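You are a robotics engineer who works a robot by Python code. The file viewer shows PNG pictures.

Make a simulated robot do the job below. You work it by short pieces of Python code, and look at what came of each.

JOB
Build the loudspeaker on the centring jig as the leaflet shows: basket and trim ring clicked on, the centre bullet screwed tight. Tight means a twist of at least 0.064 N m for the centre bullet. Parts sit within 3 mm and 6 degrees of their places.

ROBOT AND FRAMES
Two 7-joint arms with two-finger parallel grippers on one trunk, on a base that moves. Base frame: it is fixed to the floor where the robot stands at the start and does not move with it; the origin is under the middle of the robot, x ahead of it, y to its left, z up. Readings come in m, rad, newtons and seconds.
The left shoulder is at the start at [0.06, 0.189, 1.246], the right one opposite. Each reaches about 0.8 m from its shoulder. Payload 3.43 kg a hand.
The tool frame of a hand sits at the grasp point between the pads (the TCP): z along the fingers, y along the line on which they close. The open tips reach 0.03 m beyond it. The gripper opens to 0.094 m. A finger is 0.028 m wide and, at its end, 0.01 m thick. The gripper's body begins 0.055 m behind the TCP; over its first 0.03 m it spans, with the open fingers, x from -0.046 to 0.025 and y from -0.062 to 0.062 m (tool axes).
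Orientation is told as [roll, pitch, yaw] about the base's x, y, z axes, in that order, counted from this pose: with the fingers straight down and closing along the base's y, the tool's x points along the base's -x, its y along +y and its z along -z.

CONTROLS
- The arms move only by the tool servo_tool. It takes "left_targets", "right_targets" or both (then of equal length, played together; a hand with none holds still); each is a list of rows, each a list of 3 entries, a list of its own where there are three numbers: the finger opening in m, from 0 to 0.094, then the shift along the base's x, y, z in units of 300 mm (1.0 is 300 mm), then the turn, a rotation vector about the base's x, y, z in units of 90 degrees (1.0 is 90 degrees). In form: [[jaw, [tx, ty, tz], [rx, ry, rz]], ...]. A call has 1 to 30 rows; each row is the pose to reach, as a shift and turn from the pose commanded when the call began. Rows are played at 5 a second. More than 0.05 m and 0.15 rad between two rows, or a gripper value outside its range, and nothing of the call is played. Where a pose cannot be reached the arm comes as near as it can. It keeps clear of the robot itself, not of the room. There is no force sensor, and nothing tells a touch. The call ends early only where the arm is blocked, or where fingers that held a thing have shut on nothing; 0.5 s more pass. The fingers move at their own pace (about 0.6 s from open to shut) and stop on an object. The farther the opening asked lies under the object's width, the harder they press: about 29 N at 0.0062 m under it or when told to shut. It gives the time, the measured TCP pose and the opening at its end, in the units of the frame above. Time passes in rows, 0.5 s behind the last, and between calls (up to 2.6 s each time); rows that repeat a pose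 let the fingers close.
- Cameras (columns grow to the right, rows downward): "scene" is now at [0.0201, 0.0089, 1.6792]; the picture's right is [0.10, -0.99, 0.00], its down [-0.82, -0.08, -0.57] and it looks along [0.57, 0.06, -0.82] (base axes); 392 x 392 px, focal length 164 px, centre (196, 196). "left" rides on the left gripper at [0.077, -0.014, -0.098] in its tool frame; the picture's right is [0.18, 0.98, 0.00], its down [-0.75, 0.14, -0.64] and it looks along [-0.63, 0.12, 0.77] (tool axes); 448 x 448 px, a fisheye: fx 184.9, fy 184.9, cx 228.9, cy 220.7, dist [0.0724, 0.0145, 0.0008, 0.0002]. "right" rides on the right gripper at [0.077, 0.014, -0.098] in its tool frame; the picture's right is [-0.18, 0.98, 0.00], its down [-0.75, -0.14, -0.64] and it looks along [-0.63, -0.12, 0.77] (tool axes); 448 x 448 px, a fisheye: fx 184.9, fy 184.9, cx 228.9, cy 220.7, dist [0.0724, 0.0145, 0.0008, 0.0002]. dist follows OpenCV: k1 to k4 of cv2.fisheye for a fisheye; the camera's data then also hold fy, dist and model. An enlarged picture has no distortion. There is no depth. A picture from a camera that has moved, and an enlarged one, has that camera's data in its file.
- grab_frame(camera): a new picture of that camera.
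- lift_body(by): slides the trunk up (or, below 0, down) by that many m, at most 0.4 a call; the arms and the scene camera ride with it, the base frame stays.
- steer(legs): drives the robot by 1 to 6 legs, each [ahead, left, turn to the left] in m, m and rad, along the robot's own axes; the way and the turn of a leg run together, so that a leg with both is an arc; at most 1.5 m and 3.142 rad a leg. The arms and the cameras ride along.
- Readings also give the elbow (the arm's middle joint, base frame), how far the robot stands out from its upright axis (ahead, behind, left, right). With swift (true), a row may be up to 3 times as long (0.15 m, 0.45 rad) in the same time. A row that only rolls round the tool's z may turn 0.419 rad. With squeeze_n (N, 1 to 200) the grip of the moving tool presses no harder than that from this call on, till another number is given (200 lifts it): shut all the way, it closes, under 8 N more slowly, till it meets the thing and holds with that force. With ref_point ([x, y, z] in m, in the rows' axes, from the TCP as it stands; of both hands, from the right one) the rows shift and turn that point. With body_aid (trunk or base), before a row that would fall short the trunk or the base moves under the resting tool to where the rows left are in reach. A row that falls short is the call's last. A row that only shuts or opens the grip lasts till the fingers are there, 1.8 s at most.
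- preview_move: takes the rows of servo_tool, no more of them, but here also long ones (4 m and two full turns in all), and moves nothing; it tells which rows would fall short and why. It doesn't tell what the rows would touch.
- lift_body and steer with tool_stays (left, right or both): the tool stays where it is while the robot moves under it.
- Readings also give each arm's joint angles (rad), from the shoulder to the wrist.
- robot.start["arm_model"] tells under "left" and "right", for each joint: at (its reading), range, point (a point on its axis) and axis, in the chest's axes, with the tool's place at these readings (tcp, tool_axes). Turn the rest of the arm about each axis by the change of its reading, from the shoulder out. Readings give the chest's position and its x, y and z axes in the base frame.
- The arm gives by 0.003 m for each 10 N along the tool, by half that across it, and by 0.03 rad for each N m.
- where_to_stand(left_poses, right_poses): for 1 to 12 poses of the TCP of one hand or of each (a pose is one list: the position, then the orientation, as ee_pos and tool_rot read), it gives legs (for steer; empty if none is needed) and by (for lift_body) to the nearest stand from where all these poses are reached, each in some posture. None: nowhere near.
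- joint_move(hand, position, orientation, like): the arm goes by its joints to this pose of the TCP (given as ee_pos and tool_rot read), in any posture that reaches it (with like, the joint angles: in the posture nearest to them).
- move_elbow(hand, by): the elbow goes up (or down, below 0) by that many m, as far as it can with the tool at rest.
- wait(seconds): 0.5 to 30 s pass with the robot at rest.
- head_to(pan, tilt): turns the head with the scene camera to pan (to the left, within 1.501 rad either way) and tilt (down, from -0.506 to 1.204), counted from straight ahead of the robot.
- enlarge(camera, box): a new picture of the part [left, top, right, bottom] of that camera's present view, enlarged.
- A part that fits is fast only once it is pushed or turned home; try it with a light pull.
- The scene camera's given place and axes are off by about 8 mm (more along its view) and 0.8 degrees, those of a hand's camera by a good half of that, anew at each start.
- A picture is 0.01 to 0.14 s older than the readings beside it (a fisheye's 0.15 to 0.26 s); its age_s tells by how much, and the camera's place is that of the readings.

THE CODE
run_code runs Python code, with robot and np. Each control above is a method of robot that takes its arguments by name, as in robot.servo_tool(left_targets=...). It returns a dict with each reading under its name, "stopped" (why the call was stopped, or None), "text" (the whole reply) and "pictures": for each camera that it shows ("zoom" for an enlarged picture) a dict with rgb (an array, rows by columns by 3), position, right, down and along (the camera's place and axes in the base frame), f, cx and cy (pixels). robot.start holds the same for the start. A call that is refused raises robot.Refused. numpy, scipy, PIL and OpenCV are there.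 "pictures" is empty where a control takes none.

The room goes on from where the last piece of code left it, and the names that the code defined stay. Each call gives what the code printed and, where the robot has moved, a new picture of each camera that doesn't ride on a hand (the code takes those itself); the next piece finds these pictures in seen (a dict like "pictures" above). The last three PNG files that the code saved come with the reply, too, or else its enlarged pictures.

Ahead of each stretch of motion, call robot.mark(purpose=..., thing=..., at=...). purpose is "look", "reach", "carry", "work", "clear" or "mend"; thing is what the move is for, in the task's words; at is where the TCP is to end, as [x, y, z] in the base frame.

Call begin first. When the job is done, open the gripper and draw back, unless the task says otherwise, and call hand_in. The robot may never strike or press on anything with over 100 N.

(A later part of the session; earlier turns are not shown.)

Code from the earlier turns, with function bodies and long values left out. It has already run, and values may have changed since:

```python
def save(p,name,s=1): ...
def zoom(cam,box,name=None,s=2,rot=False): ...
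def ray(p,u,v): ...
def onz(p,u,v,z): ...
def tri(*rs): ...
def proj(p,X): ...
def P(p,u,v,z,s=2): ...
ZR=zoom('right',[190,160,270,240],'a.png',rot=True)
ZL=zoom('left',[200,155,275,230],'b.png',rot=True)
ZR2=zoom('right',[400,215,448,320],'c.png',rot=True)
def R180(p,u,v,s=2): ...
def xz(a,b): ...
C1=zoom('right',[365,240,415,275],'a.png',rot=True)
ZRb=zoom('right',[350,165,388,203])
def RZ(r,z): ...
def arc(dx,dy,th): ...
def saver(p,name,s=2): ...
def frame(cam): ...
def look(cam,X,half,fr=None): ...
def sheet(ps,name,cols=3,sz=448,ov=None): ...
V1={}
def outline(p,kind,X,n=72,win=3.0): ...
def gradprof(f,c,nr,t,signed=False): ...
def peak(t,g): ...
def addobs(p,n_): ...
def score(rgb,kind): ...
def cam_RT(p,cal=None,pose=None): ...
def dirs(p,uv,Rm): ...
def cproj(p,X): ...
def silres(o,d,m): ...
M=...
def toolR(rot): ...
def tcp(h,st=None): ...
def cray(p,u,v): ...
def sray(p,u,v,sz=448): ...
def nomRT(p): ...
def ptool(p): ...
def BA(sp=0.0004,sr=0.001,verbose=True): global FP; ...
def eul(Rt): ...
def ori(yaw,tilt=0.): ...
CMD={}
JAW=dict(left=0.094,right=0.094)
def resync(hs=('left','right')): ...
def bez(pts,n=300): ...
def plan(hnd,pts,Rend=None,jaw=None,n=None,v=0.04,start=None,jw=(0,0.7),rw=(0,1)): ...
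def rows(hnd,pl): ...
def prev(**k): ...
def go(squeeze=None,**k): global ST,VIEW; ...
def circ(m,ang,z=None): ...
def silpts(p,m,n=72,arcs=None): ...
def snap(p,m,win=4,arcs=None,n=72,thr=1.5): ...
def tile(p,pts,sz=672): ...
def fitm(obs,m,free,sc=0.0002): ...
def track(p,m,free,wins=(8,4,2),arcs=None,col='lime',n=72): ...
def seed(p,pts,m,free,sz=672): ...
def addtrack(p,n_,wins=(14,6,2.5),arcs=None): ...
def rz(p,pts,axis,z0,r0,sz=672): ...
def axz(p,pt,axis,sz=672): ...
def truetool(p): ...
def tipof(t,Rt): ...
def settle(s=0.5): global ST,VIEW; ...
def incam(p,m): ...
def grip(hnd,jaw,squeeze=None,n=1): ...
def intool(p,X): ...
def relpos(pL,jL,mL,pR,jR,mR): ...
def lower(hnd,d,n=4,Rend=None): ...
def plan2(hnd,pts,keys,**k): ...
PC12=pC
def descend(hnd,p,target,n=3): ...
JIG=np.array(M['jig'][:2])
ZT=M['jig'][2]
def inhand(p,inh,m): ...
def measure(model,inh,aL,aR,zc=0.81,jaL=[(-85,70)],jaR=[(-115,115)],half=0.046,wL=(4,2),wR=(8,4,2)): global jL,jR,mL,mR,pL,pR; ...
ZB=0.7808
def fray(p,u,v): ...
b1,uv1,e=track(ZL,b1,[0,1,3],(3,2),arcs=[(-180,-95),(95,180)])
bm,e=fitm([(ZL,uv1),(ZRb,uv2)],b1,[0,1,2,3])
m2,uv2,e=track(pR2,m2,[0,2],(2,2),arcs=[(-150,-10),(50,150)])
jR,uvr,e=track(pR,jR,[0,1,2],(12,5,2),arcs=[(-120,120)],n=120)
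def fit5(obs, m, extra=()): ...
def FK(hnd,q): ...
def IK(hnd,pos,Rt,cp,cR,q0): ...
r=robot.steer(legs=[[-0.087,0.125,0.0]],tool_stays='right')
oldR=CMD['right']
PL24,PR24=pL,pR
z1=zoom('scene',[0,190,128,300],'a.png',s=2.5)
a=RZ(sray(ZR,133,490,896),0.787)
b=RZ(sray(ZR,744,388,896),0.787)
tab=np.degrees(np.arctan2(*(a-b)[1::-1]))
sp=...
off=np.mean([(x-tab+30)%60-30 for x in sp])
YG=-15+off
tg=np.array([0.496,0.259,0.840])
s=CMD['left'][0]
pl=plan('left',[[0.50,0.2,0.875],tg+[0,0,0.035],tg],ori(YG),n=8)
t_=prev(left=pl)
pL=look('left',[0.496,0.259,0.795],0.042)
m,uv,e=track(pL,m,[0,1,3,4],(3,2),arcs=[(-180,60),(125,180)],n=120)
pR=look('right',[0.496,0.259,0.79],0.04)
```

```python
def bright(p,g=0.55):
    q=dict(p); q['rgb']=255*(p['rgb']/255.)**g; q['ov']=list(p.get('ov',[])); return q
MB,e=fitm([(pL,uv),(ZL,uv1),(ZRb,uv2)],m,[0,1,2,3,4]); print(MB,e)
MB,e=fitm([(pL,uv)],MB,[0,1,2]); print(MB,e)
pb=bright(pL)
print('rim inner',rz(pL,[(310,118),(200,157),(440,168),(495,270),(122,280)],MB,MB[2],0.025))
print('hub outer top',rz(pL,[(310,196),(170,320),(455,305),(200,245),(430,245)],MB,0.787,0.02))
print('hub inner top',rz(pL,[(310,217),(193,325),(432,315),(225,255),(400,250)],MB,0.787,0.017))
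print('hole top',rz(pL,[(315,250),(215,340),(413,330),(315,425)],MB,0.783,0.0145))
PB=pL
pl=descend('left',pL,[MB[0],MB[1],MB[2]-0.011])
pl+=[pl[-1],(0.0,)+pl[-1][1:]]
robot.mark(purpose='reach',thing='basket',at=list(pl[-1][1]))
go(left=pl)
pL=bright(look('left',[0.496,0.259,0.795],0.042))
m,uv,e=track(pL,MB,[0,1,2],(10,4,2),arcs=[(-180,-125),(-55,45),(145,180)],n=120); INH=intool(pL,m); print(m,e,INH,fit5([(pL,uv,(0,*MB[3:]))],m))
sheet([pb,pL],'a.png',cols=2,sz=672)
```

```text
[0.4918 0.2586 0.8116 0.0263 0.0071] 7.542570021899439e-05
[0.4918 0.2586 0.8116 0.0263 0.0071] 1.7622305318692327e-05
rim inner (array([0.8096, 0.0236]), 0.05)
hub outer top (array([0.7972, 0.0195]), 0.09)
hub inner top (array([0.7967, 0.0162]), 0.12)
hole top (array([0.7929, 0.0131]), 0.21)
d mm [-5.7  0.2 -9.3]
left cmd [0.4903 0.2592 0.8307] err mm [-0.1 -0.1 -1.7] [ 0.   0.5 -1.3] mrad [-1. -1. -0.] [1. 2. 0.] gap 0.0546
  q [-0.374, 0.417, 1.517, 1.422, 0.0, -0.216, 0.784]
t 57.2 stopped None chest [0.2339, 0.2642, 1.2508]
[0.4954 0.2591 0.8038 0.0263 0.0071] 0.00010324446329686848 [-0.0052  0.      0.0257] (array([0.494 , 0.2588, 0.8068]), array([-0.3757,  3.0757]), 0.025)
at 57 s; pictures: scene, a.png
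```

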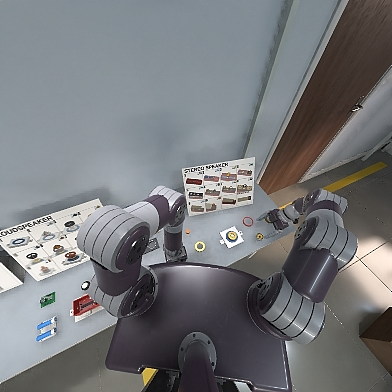

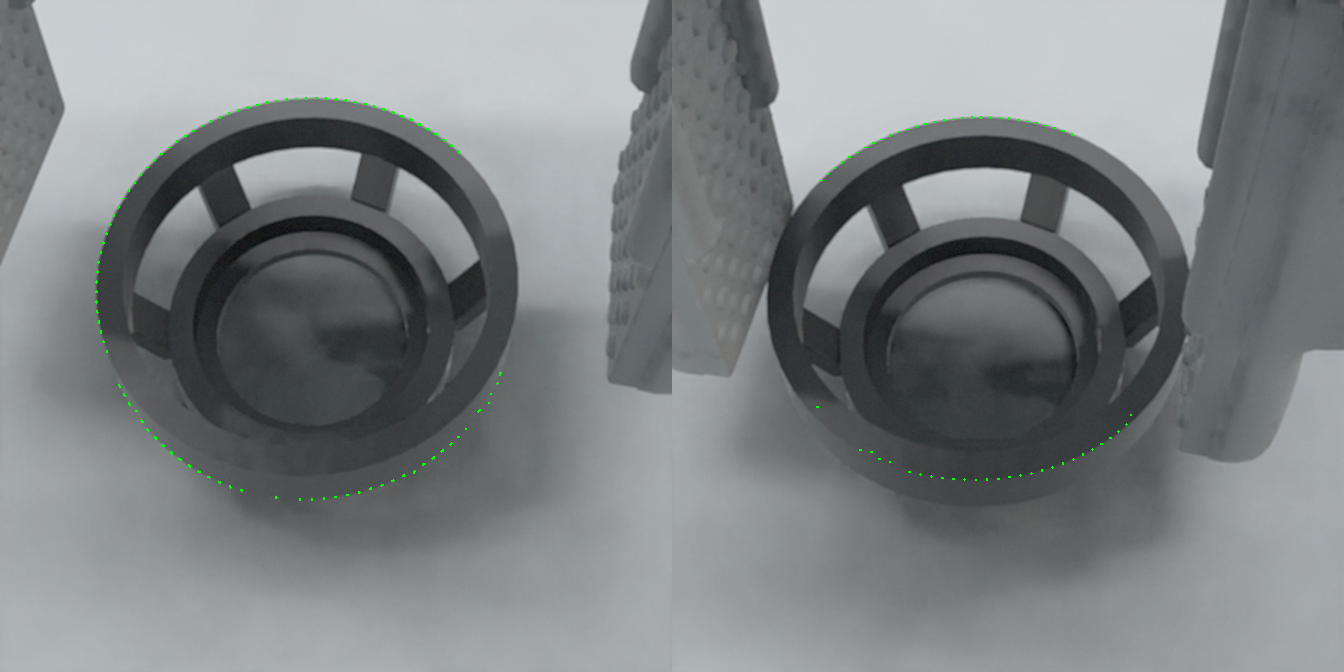

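```python
PB['ov']=[]
MB,uv,e=track(PB,[0.496,0.2592,0.8041,0.0278,0.0079],[0,1,2],(3,2),arcs=[(-180,60),(125,180)],n=120)
MB,e=fitm([(PB,uv)],[*MB[:3],0.028,0.008],[0,1,2]); print(MB,e)
print('rim inner',rz(PB,[(310,118),(200,157),(440,168),(495,270),(122,280)],MB,MB[2],0.025))
print('hub outer top',rz(PB,[(310,196),(170,320),(455,305),(200,245),(430,245)],MB,0.787,0.02))
print('hub inner top',rz(PB,[(310,217),(193,325),(432,315),(225,255),(400,250)],MB,0.787,0.017))
print('hole top',rz(PB,[(315,250),(215,340),(413,330),(315,425)],MB,0.783,0.0145))
pL['ov']=[]
m=seed(pL,[(978,117),(820,183),(1100,147),(978,506),(860,472),(1100,470),(768,300)],MB,[0,1,2])
m,uv,e=track(pL,m,[0,1,2],(3,2),arcs=[(-180,-115),(-65,55),(125,180)],n=120); INH=intool(pL,m); print(m,e,INH,fit5([(pL,uv,(0,*MB[3:]))],m))
sheet([pL],'a.png',cols=1,sz=672)
# where the top plate and the stud are, against the jig
jl,uva,e=track(PL24,M['jig'],[0,1,2],(10,5,2),arcs=[(-110,110)],n=120); jr,uvb,e=track(PR24,jR,[0,1,2],(12,5,2),arcs=[(-120,120)],n=120)
tl,uva,e1=track(PL24,np.r_[jl[:2],jl[2]+0.017,0.023,0.005],[0,1,2],(6,3,2),n=120); tr,uvb,e2=track(PR24,np.r_[jr[:2],jr[2]+0.017,0.023,0.005],[0,1,2],(6,3,2),n=120); print(e1,e2)
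TOPREL=relpos(PL24,jl,tl,PR24,jr,tr); jR=jr
sheet([PL24,PR24],'b.png',cols=2,sz=672)
```

```text
[0.4965 0.2593 0.8032 0.028  0.008 ] 2.3143453162802197e-05
rim inner (array([0.8009, 0.0252]), 0.07)
hub outer top (array([0.7876, 0.0209]), 0.08)
hub inner top (array([0.7871, 0.0173]), 0.12)
hole top (array([0.7831, 0.0139]), 0.21)
[0.4948 0.2589 0.8025 0.028  0.008 ] 3.0248033062573593e-05 [-0.0046 -0.0002  0.027 ] (array([0.4948, 0.259 , 0.8024]), array([-0.2351, -0.1395]), 0.016)
2.9238329546071862e-05 3.844349318856896e-05
left ref [ 0.4913 -0.0606  0.7981] single view rel mm [-0.85 -0.03 17.06]
right ref [ 0.4902 -0.0602  0.7967] single view rel mm [-0.81 -0.25 16.98]
triangulated rel mm [-0.78 -0.16 16.94] miss [0. 0.]
at 57 s; pictures: a.png, b.png
```

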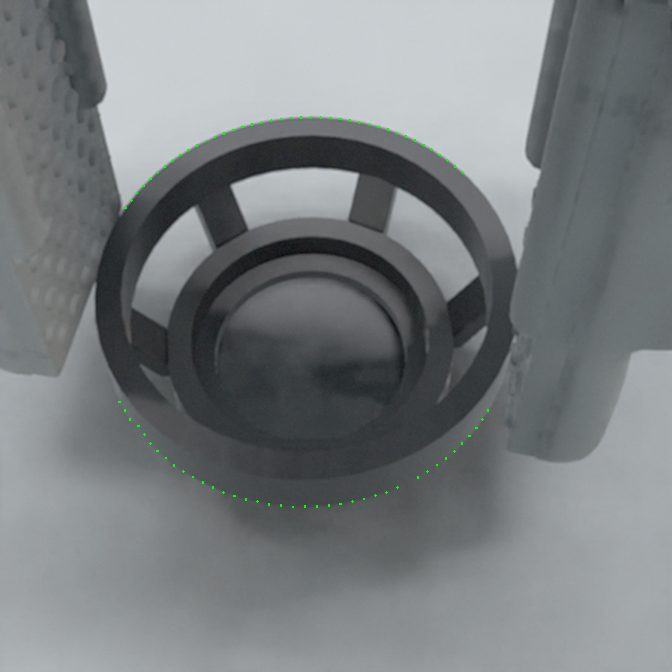

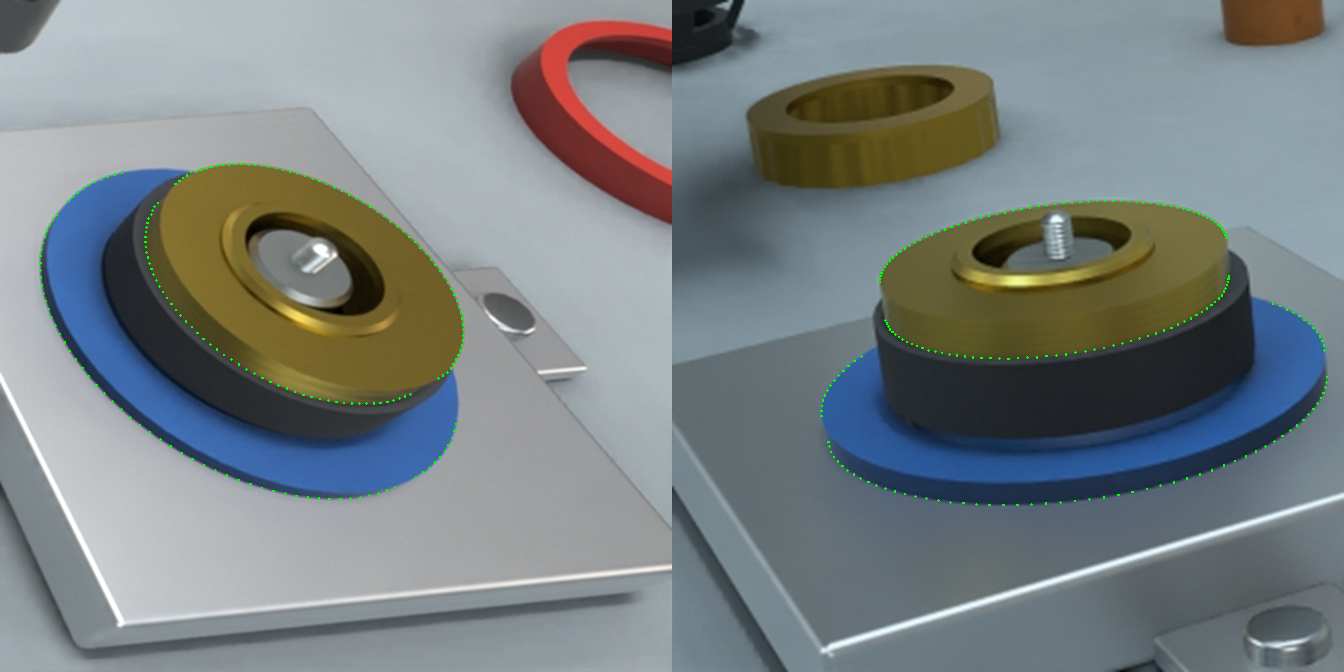

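```python
s,Rs=CMD['left']; d=Rs@np.array([INH[0],0,0.008])
robot.mark(purpose='mend',thing='basket',at=list(s+d))
pl=[(0.064,s,Rs)]; JAW['left']=0.064
pl+=plan('left',[s+d],n=2); pl+=[pl[-1],(0.0,)+pl[-1][1:]]
go(left=pl)
pL=bright(look('left',[0.496,0.259,0.795],0.042))
AB=[(-180,-125),(-60,45),(150,180)]
m,uv,e=track(pL,inhand(pL,np.array([0,0,0.019]),MB),[0,1],(8,4),arcs=[(-180,-125),(150,180)],n=120); pL['ov']=[]
m,uv,e=track(pL,m,[0,1,2],(5,3,2),arcs=AB,n=120); INH=intool(pL,m); print(m,e,INH,fit5([(pL,uv,(0,*MB[3:]))],m))
sheet([pL],'a.png',cols=1,sz=672)
```

```text
left cmd [0.4948 0.2586 0.8227] err mm [-1.2  0.4  0.2] [ 0.6  1.3 -1.1] mrad [-1. -1. -0.] [-0.  0.  3.] gap 0.0546
  q [-0.356, 0.499, 1.452, 1.431, -0.002, -0.244, 0.766]
t 59.7 stopped None chest [0.2339, 0.2642, 1.2509]
[0.496  0.2597 0.802  0.028  0.008 ] 3.086687021628537e-05 [-0.0006 -0.0002  0.0196] (array([0.496 , 0.2597, 0.802 ]), array([-0.3617, -0.1406]), 0.025)
at 60 s; pictures: scene, a.png
```

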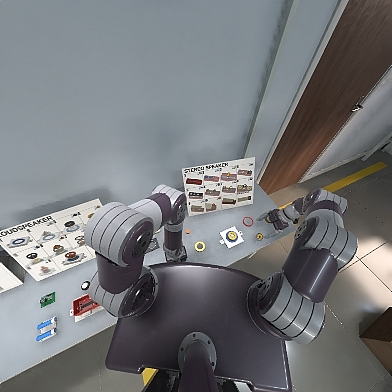

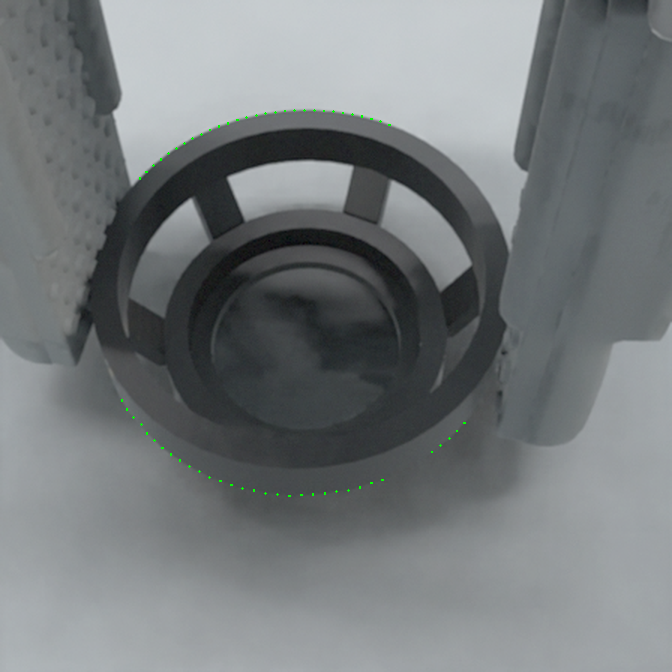

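```python
ERR=np.array([0.0,0,-0.0005])
Rj=ori(-15,0); tg=np.array([JIG[0]-0.0008,JIG[1],ZT+0.047])-Rj@INH-ERR
s=CMD['left'][0]
pl=plan('left',[s+[0,0,0.07],[0.51,0.12,0.91],tg+[0,0,0.06],tg],Rj,n=14)
print(np.array([x[1] for x in pl])[-4:])
t_=prev(left=pl); print(t_); assert t_.startswith('every')
robot.mark(purpose='carry',thing='basket',at=list(tg))
go(left=pl); settle()
_look=look
def look(cam,X,half,fr=None): return bright(_look(cam,X,half,fr),0.7)
X=measure(MB,INH,AB,[(-125,-40),(45,125)],zc=0.82,jaL=[(-95,70)])
```

```text
[[ 0.494  -0.0196  0.898 ]
 [ 0.4922 -0.0425  0.8899]
 [ 0.4909 -0.0573  0.8775]
 [ 0.4905 -0.0611  0.8645]]
every row is in reach
left cmd [ 0.4905 -0.0611  0.8645] err mm [-0.4 -0.5 -0.2] [-0.5  0.1 -0.2] mrad [-1. -5.  1.] [-2. -2.  3.] gap 0.0546
  q [-0.81, 1.035, 0.695, 0.805, -0.005, 0.602, 1.082]
t 63.0 stopped None chest [0.2352, 0.2635, 1.2501]
left err [-0.6 -0.7 -0.5] [-1. -5.  1.] gap 0.0546
right err [ 0.5 -0.5 -0.1] [ 2. -1.  1.] gap 0.0941
in hand [-0.0005 -0.0002  0.0195]
fit mm [0.029 0.031 0.035 0.13 ]
left ref [ 0.4906 -0.0595  0.7967] single view rel mm [-0.28 -2.01 47.84]
right ref [ 0.49   -0.0604  0.7971] single view rel mm [-0.05 -2.42 47.03]
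triangulated rel mm [ 0.17 -2.01 46.98] miss [0.09 0.09]
at 63 s; pictures: scene, a.png
```

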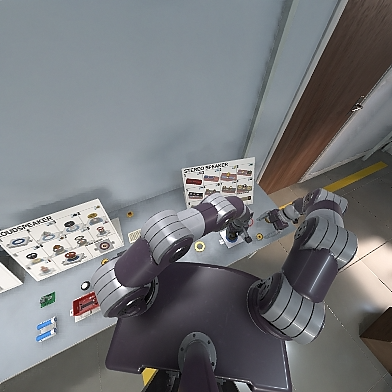

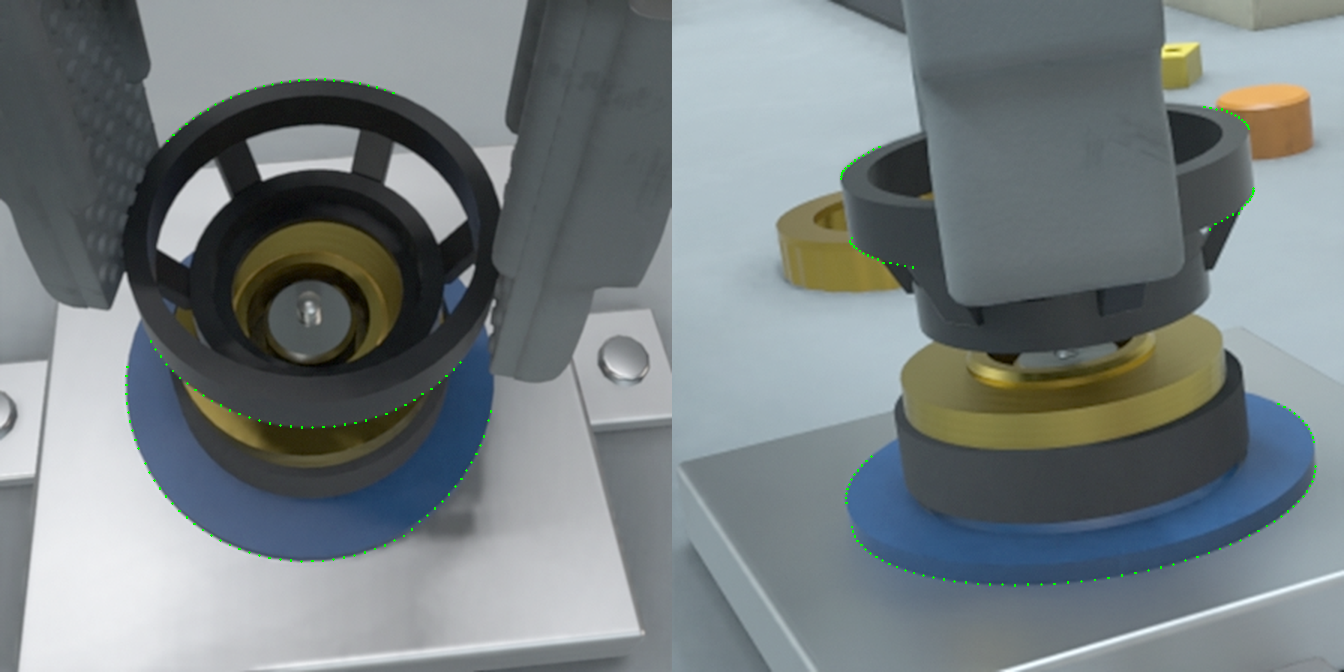

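```python
ax=jR[:3]+X
zb,_=rz(pR,[(921,330),(950,345),(1020,351),(1100,343),(1170,322),(1209,292)],ax,ax[2]-0.022,0.02); print('hub bottom',zb,ax[2]-zb[0])
pl=lower('left',[-0.0008,0.00185,-0.008],n=4)
robot.mark(purpose='carry',thing='basket',at=list(pl[-1][1]))
go(left=pl); settle()
X=measure(MB,INH,AB,[(-125,-40),(45,125)],zc=0.82,jaL=[(-90,65)])
```

```text
hub bottom [0.8224 0.0207] 0.02169808957007935
left cmd [ 0.4897 -0.0593  0.8565] err mm [-1.   0.3  1. ] [-1.   0.5  0.8] mrad [-3. -4.  1.] [-2. -0.  2.] gap 0.0546
  q [-0.812, 1.087, 0.616, 0.867, -0.005, 0.565, 1.084]
t 64.4 stopped None chest [0.235, 0.2635, 1.2544]
left err [-0.9  0.5  0.9] [-1. -5.  1.] gap 0.0546
right err [ 0.4 -0.3  0.1] [-0. -1.  1.] gap 0.0941
in hand [-0.0005 -0.0002  0.0195]
fit mm [0.048 0.031 0.039 0.059]
left ref [ 0.4906 -0.0593  0.7964] single view rel mm [-1.4   0.39 41.34]
right ref [ 0.4901 -0.0602  0.7971] single view rel mm [-1.59 -0.94 40.59]
triangulated rel mm [-0.98  0.4  40.33] miss [0.2 0.2]
at 65 s; pictures: scene, a.png
```

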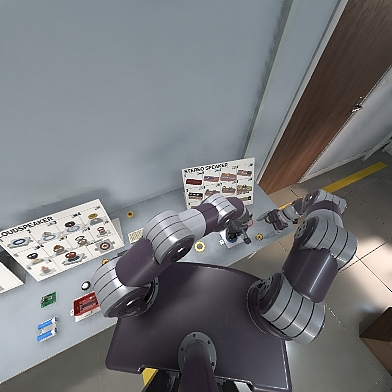

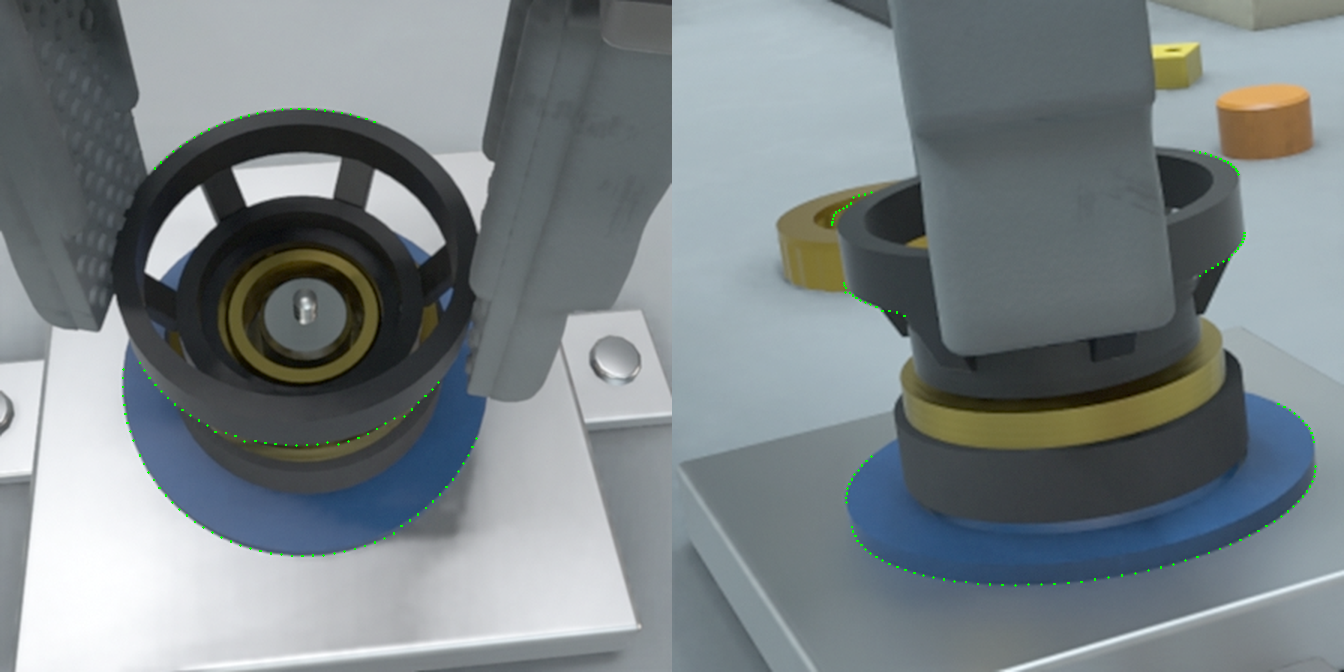

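```python
Z0=CMD['left'][0].copy()
pl=lower('left',[0.0002,-0.0004,-0.007],n=5)
robot.mark(purpose='work',thing='basket',at=list(pl[-1][1]))
go(left=pl); settle()
X=measure(MB,INH,AB,[(-125,-40),(45,125)],zc=0.82,jaL=[(-90,65)],wL=(8,4,2),wR=(5,3,2))
```

```text
left cmd [ 0.4899 -0.0597  0.8495] err mm [ 0.3 -0.9  6.9] [-0.7 -1.5  5.8] mrad [ 1. -5.  1.] [-0. -4.  1.] gap 0.0546
  q [-0.81, 1.107, 0.604, 0.852, -0.007, 0.578, 1.084]
t 66.0 stopped None chest [0.2338, 0.266, 1.2543]
left err [ 0.3 -1.   6.8] [-2. -6.  1.] gap 0.0546
right err [-0.4  2.1  0.3] [-0. -1.  1.] gap 0.0941
in hand [-0.0005 -0.0001  0.0194]
fit mm [0.043 0.03  0.046 0.062]
left ref [ 0.4912 -0.0613  0.7955] single view rel mm [-1.33 -0.18 40.32]
right ref [ 0.4907 -0.061   0.7965] single view rel mm [-1.08 -0.9  39.22]
triangulated rel mm [-0.7  -0.18 39.1 ] miss [0.15 0.15]
at 67 s; pictures: scene, a.png
```

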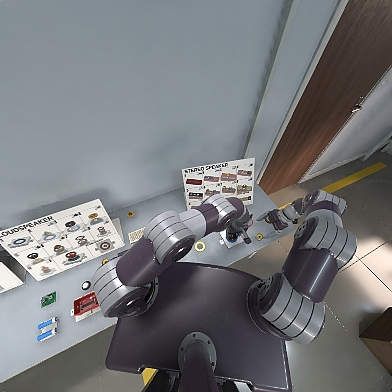

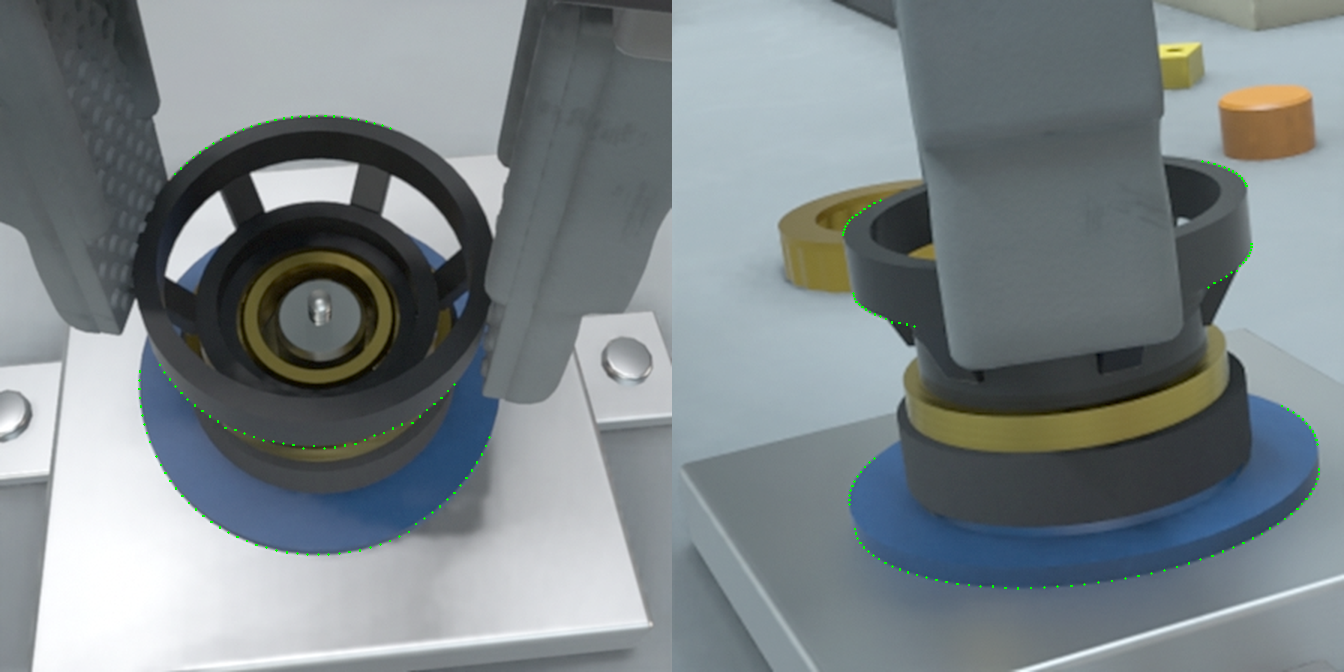

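```python
PRpress=pR
def stackz(p,j):
    out={}
    for nm,dz,r_,h_ in (('mag',0.012,0.025,0.010),('top',0.017,0.023,0.005)):
        m,uv,e=track(p,np.r_[j[0]-0.0006,j[1]-0.0002,j[2]+dz-h_,r_,0],[2],(11,4,2),arcs=[(-60,60)],col='red',n=120); out[nm+' underside']=round((m[2]-j[2])*1000,2)
    return out
print(stackz(pR,jR))
pl=lower('left',[0,0,0.0076],n=4)
robot.mark(purpose='work',thing='basket',at=list(pl[-1][1]))
go(left=pl); settle()
X=measure(MB,INH,AB,[(-125,-40),(45,125)],zc=0.82,jaL=[(-90,65)],wL=(8,4,2),wR=(5,3,2))
print(stackz(pR,jR)); sheet([PRpress,pR],'a.png',cols=2,sz=672)
```

```text
{'mag underside': np.float64(1.73), 'top underside': np.float64(11.8)}
left cmd [ 0.4899 -0.0597  0.8571] err mm [ 0.4 -0.9 -0.7] [-0.5 -1.5 -1.7] mrad [-3. -4.  1.] [-2. -3.  1.] gap 0.0546
  q [-0.81, 1.094, 0.613, 0.862, -0.005, 0.567, 1.084]
t 67.5 stopped None chest [0.2343, 0.2637, 1.2541]
left err [ 0.3 -0.9 -0.7] [-1. -5.  1.] gap 0.0546
right err [ 0.3 -0.9  1. ] [ 2. -1.  1.] gap 0.0941
in hand [-0.0005 -0.0001  0.0194]
fit mm [0.029 0.032 0.035 0.08 ]
left ref [ 0.4911 -0.0613  0.7956] single view rel mm [-1.27 -0.22 40.3 ]
right ref [ 0.4911 -0.0612  0.7962] single view rel mm [-0.95 -0.73 39.26]
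triangulated rel mm [-0.68 -0.22 39.19] miss [0.12 0.12]
{'mag underside': np.float64(1.8), 'top underside': np.float64(11.88)}
at 68 s; pictures: scene, a.png
```

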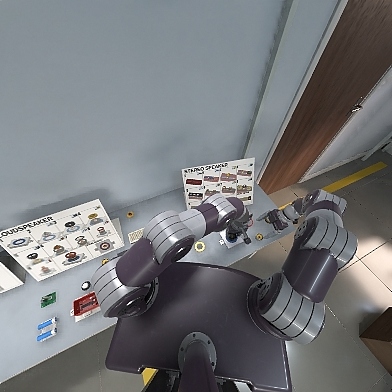

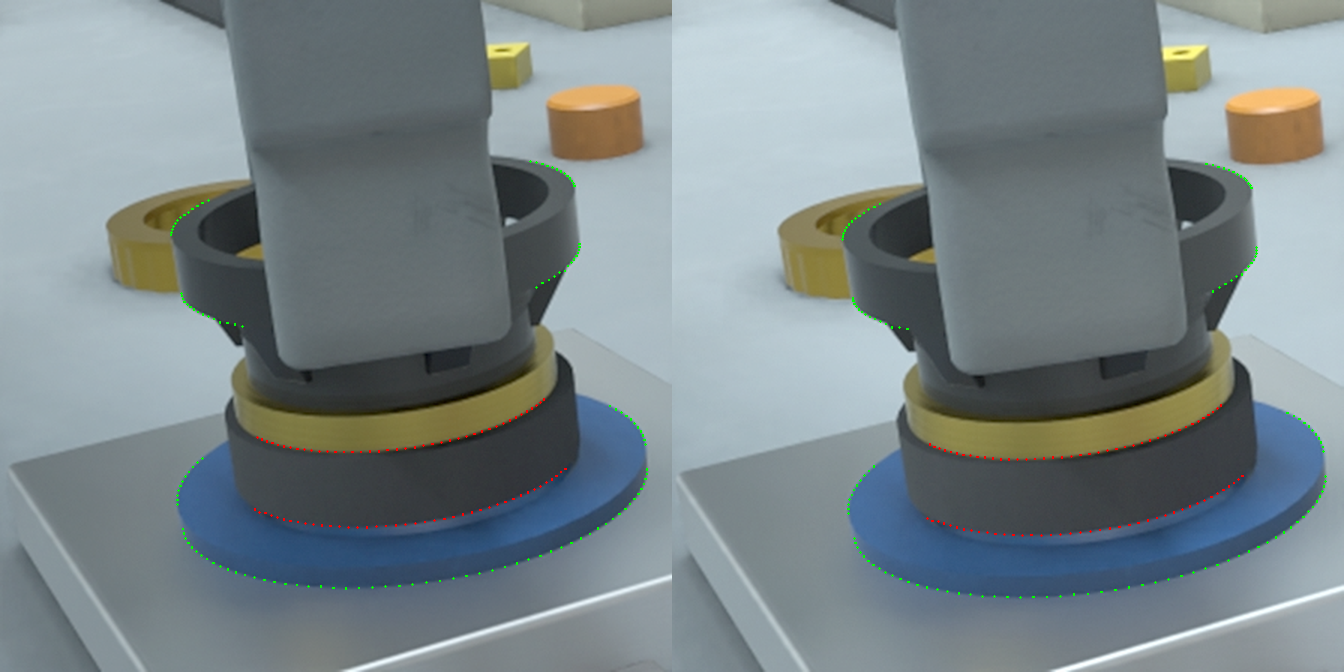

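```python
pl=lower('left',[0,0,0.0018],n=2)
robot.mark(purpose='work',thing='basket',at=list(pl[-1][1]))
go(left=pl); settle()
X=measure(MB,INH,AB,[(-125,-40),(45,125)],zc=0.82,jaL=[(-90,65)],wL=(8,4,2),wR=(5,3,2))
print(stackz(pR,jR)); sheet([pL,pR],'a.png',cols=2,sz=672)
```

```text
left cmd [ 0.4899 -0.0597  0.8589] err mm [ 0.4  0.1 -0.7] [ 0.6 -0.7 -0.1] mrad [-1. -5.  1.] [-1. -2.  3.] gap 0.0546
  q [-0.808, 1.086, 0.616, 0.869, -0.003, 0.567, 1.08]
t 68.8 stopped None chest [0.2344, 0.2635, 1.2543]
left err [ 0.3 -0.  -0.8] [-1. -5.  1.] gap 0.0546
right err [ 0.2 -0.8  0.8] [ 2. -1.  1.] gap 0.0941
in hand [-0.0005 -0.0001  0.0194]
fit mm [0.034 0.037 0.03  0.076]
left ref [ 0.4911 -0.0612  0.7968] single view rel mm [-0.14  0.38 42.46]
right ref [ 0.4912 -0.0613  0.7963] single view rel mm [ 0.02 -0.37 41.65]
triangulated rel mm [ 0.36  0.38 41.51] miss [0.11 0.11]
{'mag underside': np.float64(2.06), 'top underside': np.float64(14.42)}
at 69 s; pictures: scene, a.png
```

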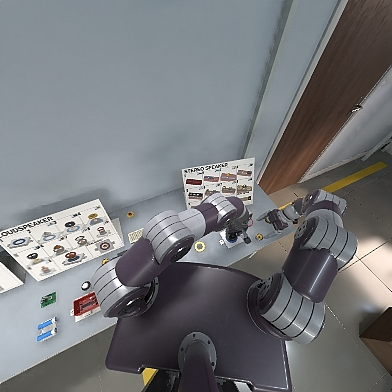

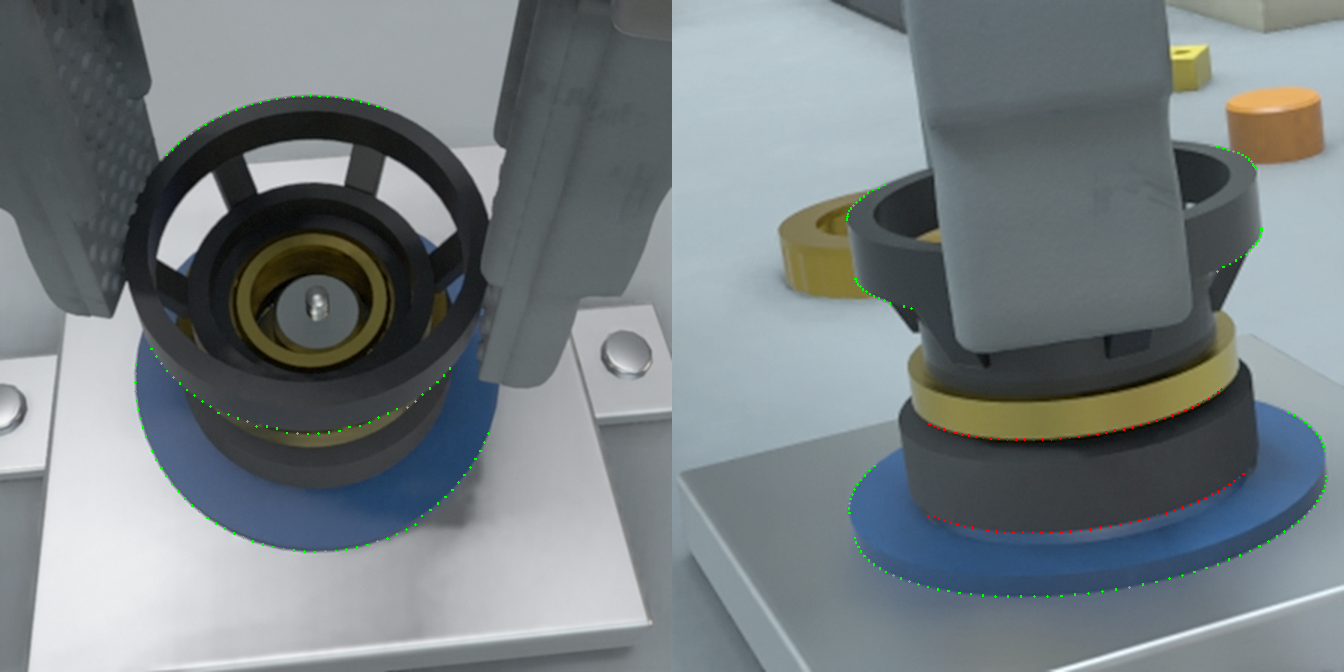

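```python
pl=lower('left',[-0.0001,-0.0003,-0.0038],n=3)
robot.mark(purpose='work',thing='basket',at=list(pl[-1][1]))
go(left=pl); settle()
X=measure(MB,INH,AB,[(-125,-40),(45,125)],zc=0.82,jaL=[(-90,65)],wL=(8,4,2),wR=(5,3,2))
print(stackz(pR,jR)); sheet([pL,pR],'a.png',cols=2,sz=672)
# coil place from the stored views
c1,uvc,e=track(PC12,seed(PC12,[(500,310),(560,370),(650,355),(740,295),(766,230),(700,180),(520,260)],[0.88,0.432,0.792,0.021,0.002],[0,1,3],448),[0,1,3,4],(3,2),arcs=[(-140,130)]); print(c1,e)
q=V1['left','coil']; c2,uvd,e=track(q,seed(q,[(576,712),(605,738),(670,715),(720,672),(733,635),(700,612)],c1,[0,1,3],448),[0,1,3],(3,2),arcs=[(-140,130)]); print(c2,e)
MC,e=fitm([(PC12,uvc),(q,uvd)],c1,[0,1,2,3,4]); print(MC,e)
print('tube top',rz(PC12,[(534,250),(565,277),(620,262),(660,225),(665,200),(630,182),(570,198)],MC,0.8,0.01,448))
sheet([PC12,q],'b.png',cols=2,sz=672)
```

```text
left cmd [ 0.4898 -0.06    0.8551] err mm [1.1 0.1 0.3] [ 0.7 -1.6  0.8] mrad [-1. -5.  3.] [-0. -2.  3.] gap 0.0546
  q [-0.81, 1.098, 0.611, 0.86, -0.007, 0.569, 1.086]
t 69.9 stopped None chest [0.2343, 0.2637, 1.2544]
left err [1.1 0.1 0.3] [-1. -5.  1.] gap 0.0546
right err [ 0.2 -0.7  0.8] [-0. -1.  1.] gap 0.0941
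in hand [-0.0005 -0.0001  0.0194]
fit mm [0.04  0.034 0.028 0.073]
left ref [ 0.4917 -0.0614  0.7963] single view rel mm [-0.67 -0.42 40.19]
right ref [ 0.4912 -0.0613  0.7961] single view rel mm [-0.49 -1.06 39.28]
triangulated rel mm [-0.16 -0.42 39.17] miss [0.13 0.13]
{'mag underside': np.float64(1.98), 'top underside': np.float64(11.86)}
[0.8694 0.4303 0.792  0.0195 0.    ] 1.3450978911269673e-05
[0.8686 0.4293 0.792  0.0197 0.    ] 0.00013433431245876357
[0.869  0.4297 0.7926 0.0194 0.0015] 8.496387125647015e-05
tube top (array([0.8024, 0.0093]), 0.13)
at 70 s; pictures: scene, a.png, b.png
```

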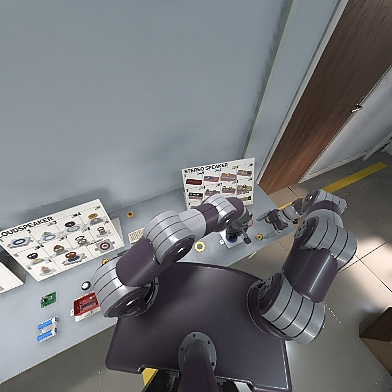

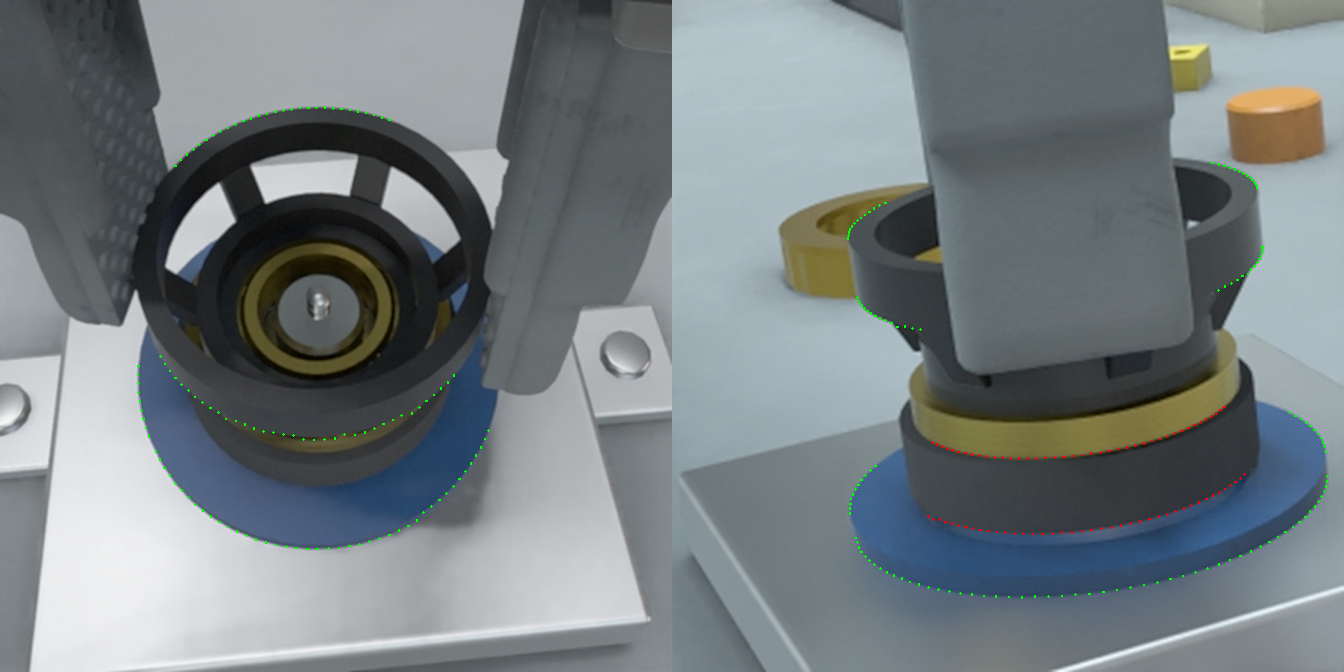

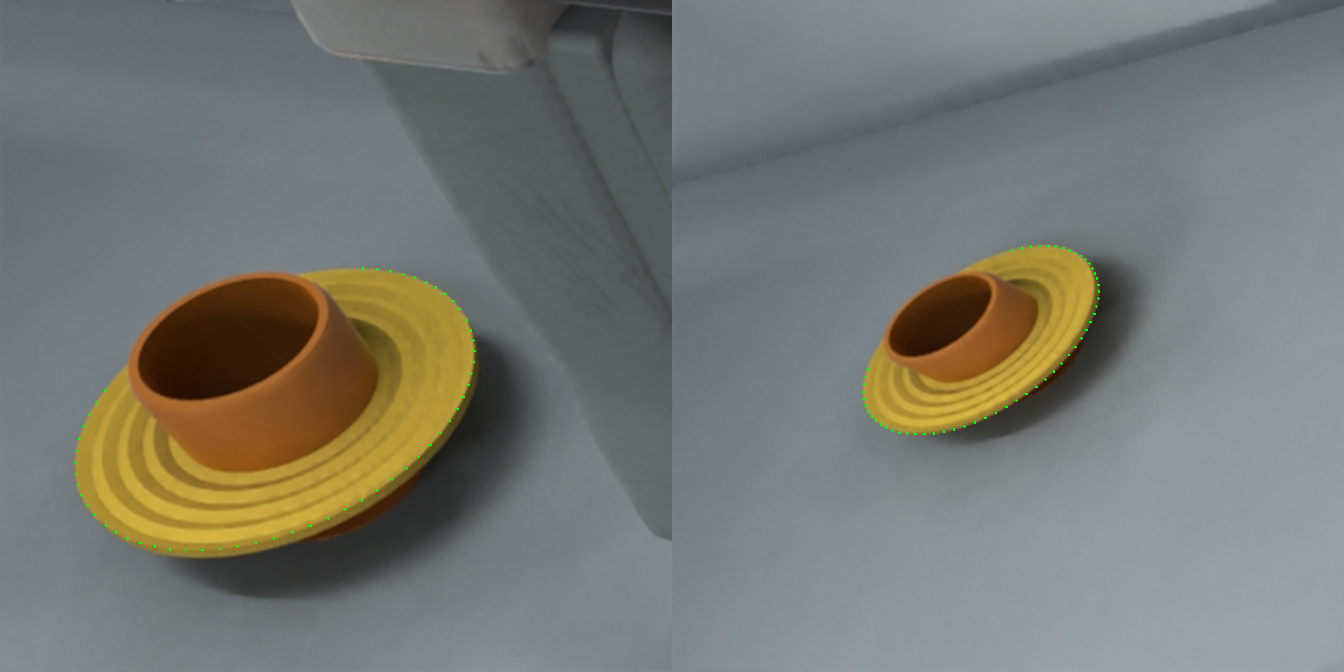

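```python
for q in (z1,): q['cam']='scene'; q['view']=-1
ZR2['cam']='right';ZR2['view']=0
print('top corner',tri(cray(z1,752/2.5,133/2.5),sray(ZR2,168,532,896)))
print('foot',RZ(sray(C1,222,810,896),ZB),RZ(sray(C1,547,424,896),ZB),RZ(cray(z1,906/2.5,277/2.5),ZB+0.002))
mi,uv,e=track(bright(PB),[*MB[:3],0.0248,0],[3],(4,2),arcs=[(-180,-120),(120,180)]); print('rim inner',mi,e)
s=CMD['left'][0]; tg=np.array([0.869,0.4295,0.842]); JAW['left']=0.072
pl=plan('left',[s+[0,0,0.06],[0.55,0.06,0.91],[0.70,0.30,0.90],[0.86,0.37,0.89],tg+[0,-0.005,0.04],tg],ori(0),jaw=0.036,n=19,jw=(0.25,1)); JAW['left']=0.0
print(np.array([x[1] for x in pl])); print(prev(left=pl))
```

```text
top corner (array([0.8422, 0.5017, 1.0455]), [0.0008436999810695183, 0.0008436999810695937])
foot [0.6938 0.4995 0.7808] [0.8844 0.5024 0.7808] [0.8852 0.5016 0.7828]
rim inner [0.4965 0.2593 0.8032 0.0244 0.    ] 2.390468861808437e-05
[[ 0.4922 -0.0554  0.8709]
 [ 0.501  -0.0392  0.8841]
 [ 0.5144 -0.0161  0.8921]
 [ 0.5312  0.0113  0.8971]
 [ 0.5508  0.0417  0.9001]
 [ 0.5729  0.0743  0.9016]
 [ 0.5972  0.1083  0.9021]
 [ 0.6233  0.1432  0.9018]
 [ 0.6508  0.1782  0.9009]
 [ 0.6794  0.2129  0.8993]
 [ 0.7084  0.2466  0.8973]
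 [ 0.7375  0.279   0.8949]
 [ 0.7659  0.3095  0.8919]
 [ 0.7929  0.3379  0.8883]
 [ 0.8179  0.3639  0.884 ]
 [ 0.8398  0.3872  0.8783]
 [ 0.8571  0.4076  0.8702]
 [ 0.8672  0.4234  0.8575]
 [ 0.869   0.4295  0.842 ]]
every row is in reach
at 70 s; pictures: scene
```

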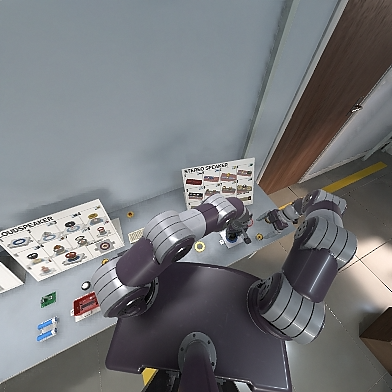

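```python
robot.mark(purpose='clear',thing='basket',at=list(s))
grip('left',0.072)
pl=plan('left',[s+[0,0,0.075],[0.53,0.03,0.91],[0.70,0.30,0.90],[0.86,0.37,0.89],tg+[0,-0.005,0.04],tg],ori(0),jaw=0.036,n=19,jw=(0.25,1))
t_=prev(left=pl); print(t_); assert t_.startswith('every')
robot.mark(purpose='reach',thing='voice coil',at=list(tg))
go(left=pl); settle()
pL=look('left',MC[:3],0.032); pR=look('right',[*JIG,0.82],0.046)
m,uvL,e=track(pL,MC,[0,1],(14,6),arcs=[(-140,140)]); pL['ov']=[]; m,uvL,e=track(pL,m,[0,1,3],(4,2),arcs=[(-140,140)],n=120); print(m,e)
sheet([pL,pR],'a.png',cols=2,sz=672)
```

```text
left cmd [ 0.4898 -0.06    0.8551] err mm [-0.6 -2.4 -0.7] [-0.3 -0.8 -0.2] mrad [ 1. -5.  1.] [ 0. -3.  2.] gap 0.0717
  q [-0.81, 1.101, 0.609, 0.857, -0.007, 0.569, 1.086]
t 71.2 stopped None chest [0.2344, 0.2633, 1.2542]
every row is in reach
left cmd [0.869  0.4295 0.842 ] err mm [ 1.8 -1.2  0.5] [ 1.5 -0.5 -0.3] mrad [-4. -1. -1.] [-2. -2. -1.] gap 0.0357
  q [0.592, 1.234, 0.504, 0.771, 0.007, 0.627, -0.07]
t 76.0 stopped None chest [0.2365, 0.2649, 1.2545]
left err [ 1.8 -1.1  0.5] [-4. -1. -1.] gap 0.0357
right err [1.5 1.1 1.1] [0. 1. 2.] gap 0.0941
[0.8692 0.431  0.7926 0.0195 0.0015] 1.659431749117396e-05
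at 77 s; pictures: scene, a.png
```

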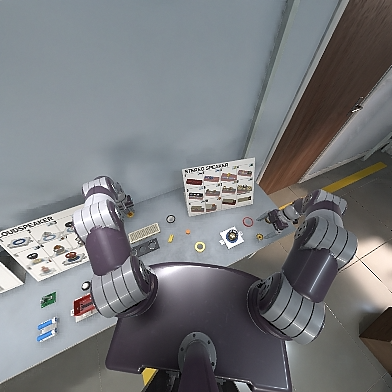

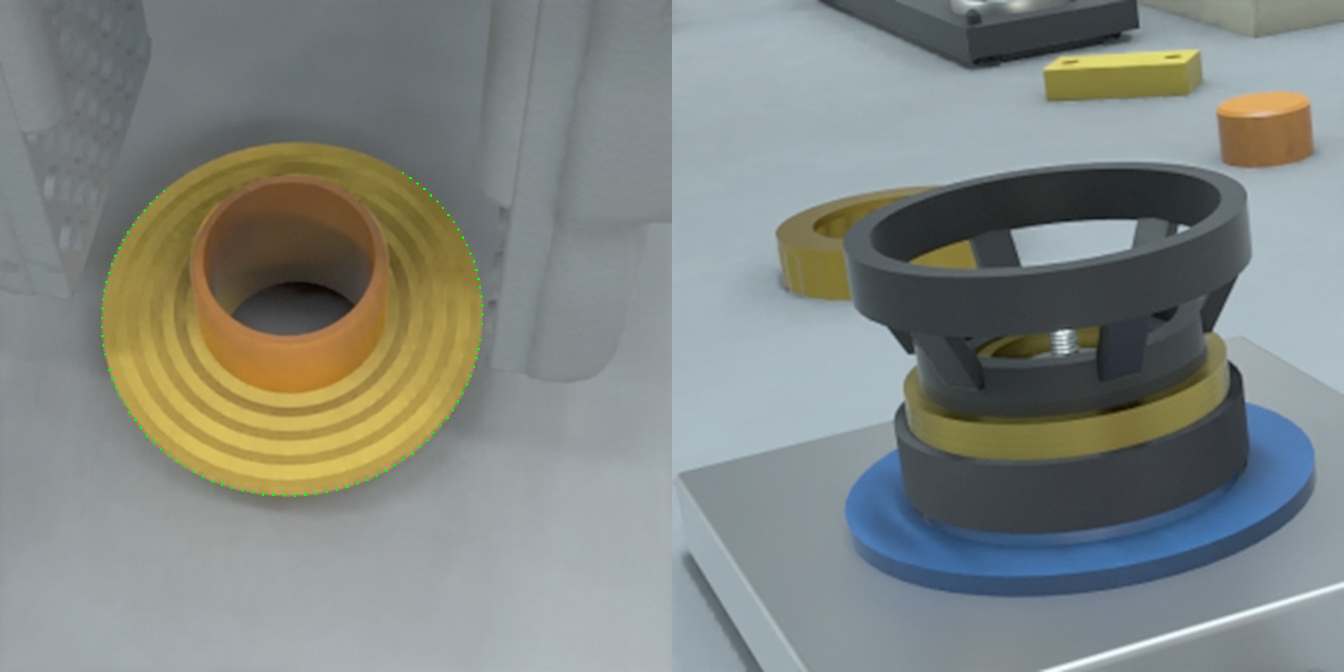

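```python
MC=m.copy(); PCL=pL; PRB=pR
print('tube outer top',rz(pL,[(192,262),(388,258),(290,173),(222,198),(360,197),(290,345)],MC,0.8,0.01))
print('tube inner top',rz(pL,[(203,258),(376,256),(290,181),(290,336),(228,204),(352,310)],MC,0.8,0.01))
print('tube base',rz(pL,[(198,320),(290,391),(384,320),(225,371),(357,370)],MC,0.792,0.01))
print('tube bottom',fitm([(pL,tile(pL,[(292,283),(240,305),(345,303)]))],[*MC[:2],0.78,0.0084,0],[2]))
def onplane_tool(p,pts,x,sz=672):
    t,Rt=truetool(p); o,Rm=cam_RT(p); d=dirs(p,tile(p,pts,sz),Rm)@Rt; o=Rt.T@(o-t); return o+d*((x-o[0])/d[:,:1])
for x in(0.0139,0.010): print(onplane_tool(pL,[(494,370),(525,374),(560,381),(590,376),(610,355),(622,320),(635,270),(645,225),(512,200),(550,200)],x)*1000)
t,Rt=tcp('left'); pf=look('left',t+Rt@[0,-0.024,0.02],0.02); pf2=look('left',t+Rt@[0,0.024,0.02],0.02)
def stretch(p):
    q=dict(p); f=p['rgb'].astype(float); lo,hi=np.percentile(f,[0.5,99.5]); q['rgb']=np.clip((f-lo)/(hi-lo),0,1)*255; return q
sheet([stretch(pf2),stretch(pf)],'a.png',cols=2,sz=672)
jR,uvr,e=track(pR,jR,[0,1,2],(12,5,2),arcs=[(-120,120)],n=120)
bR,uv,e=track(pR,np.r_[jR[:2],jR[2]+0.039,MB[3:]],[0,1,2],(6,3,2),arcs=[(-180,-70),(-20,5),(40,180)],n=120); print((bR-jR)*1000,e,fit5([(pR,uv,(0,*MB[3:]))],bR))
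print('hub top',rz(pR,[(1000,362),(1040,364),(1080,360),(1160,340),(1190,322)],bR,jR[2]+0.024,0.0207), fitm([(pR,tile(pR,[(1000,362),(1040,364),(1080,360)]))],[*bR[:2],0.82,0.0207,0],[2]),jR[2])
```

```text
tube outer top (array([0.8025, 0.0096]), 0.07)
tube inner top (array([0.8025, 0.0085]), 0.02)
tube base (array([0.7923, 0.0098]), 0.11)
tube bottom (array([0.8692, 0.431 , 0.7811, 0.0084, 0.    ]), 9.255909250305283e-05)
[[ 13.9    -19.2439  30.2852]
 [ 13.9    -21.9421  30.0661]
 [ 13.9    -25.0119  30.3047]
 [ 13.9    -27.4014  28.3848]
 [ 13.9    -28.5689  23.8742]
 [ 13.9    -28.7558  17.4382]
 [ 13.9    -28.6985   9.1429]
 [ 13.9    -28.5332   2.3968]
 [ 13.9    -18.7364   1.7334]
 [ 13.9    -21.457    0.9379]]
[[ 10.     -19.3065  38.56  ]
 [ 10.     -22.1775  38.3269]
 [ 10.     -25.4438  38.5808]
 [ 10.     -27.9863  36.5379]
 [ 10.     -29.2285  31.7386]
 [ 10.     -29.4274  24.8905]
 [ 10.     -29.3664  16.0642]
 [ 10.     -29.1905   8.8861]
 [ 10.     -18.7665   8.1803]
 [ 10.     -21.6613   7.3338]]
[-0.4682 -0.7723 39.2367 -5.9571  4.8727] 8.47456075499832e-05 (array([ 0.4895, -0.0617,  0.8351]), array([-0.0765, -0.0028]), 0.067)
hub top (array([0.8204, 0.0206]), 0.18) (array([ 0.4896, -0.0615,  0.8205,  0.0207,  0.    ]), 0.00019877439012918469) 0.7958327381241288
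at 77 s; pictures: a.png
```

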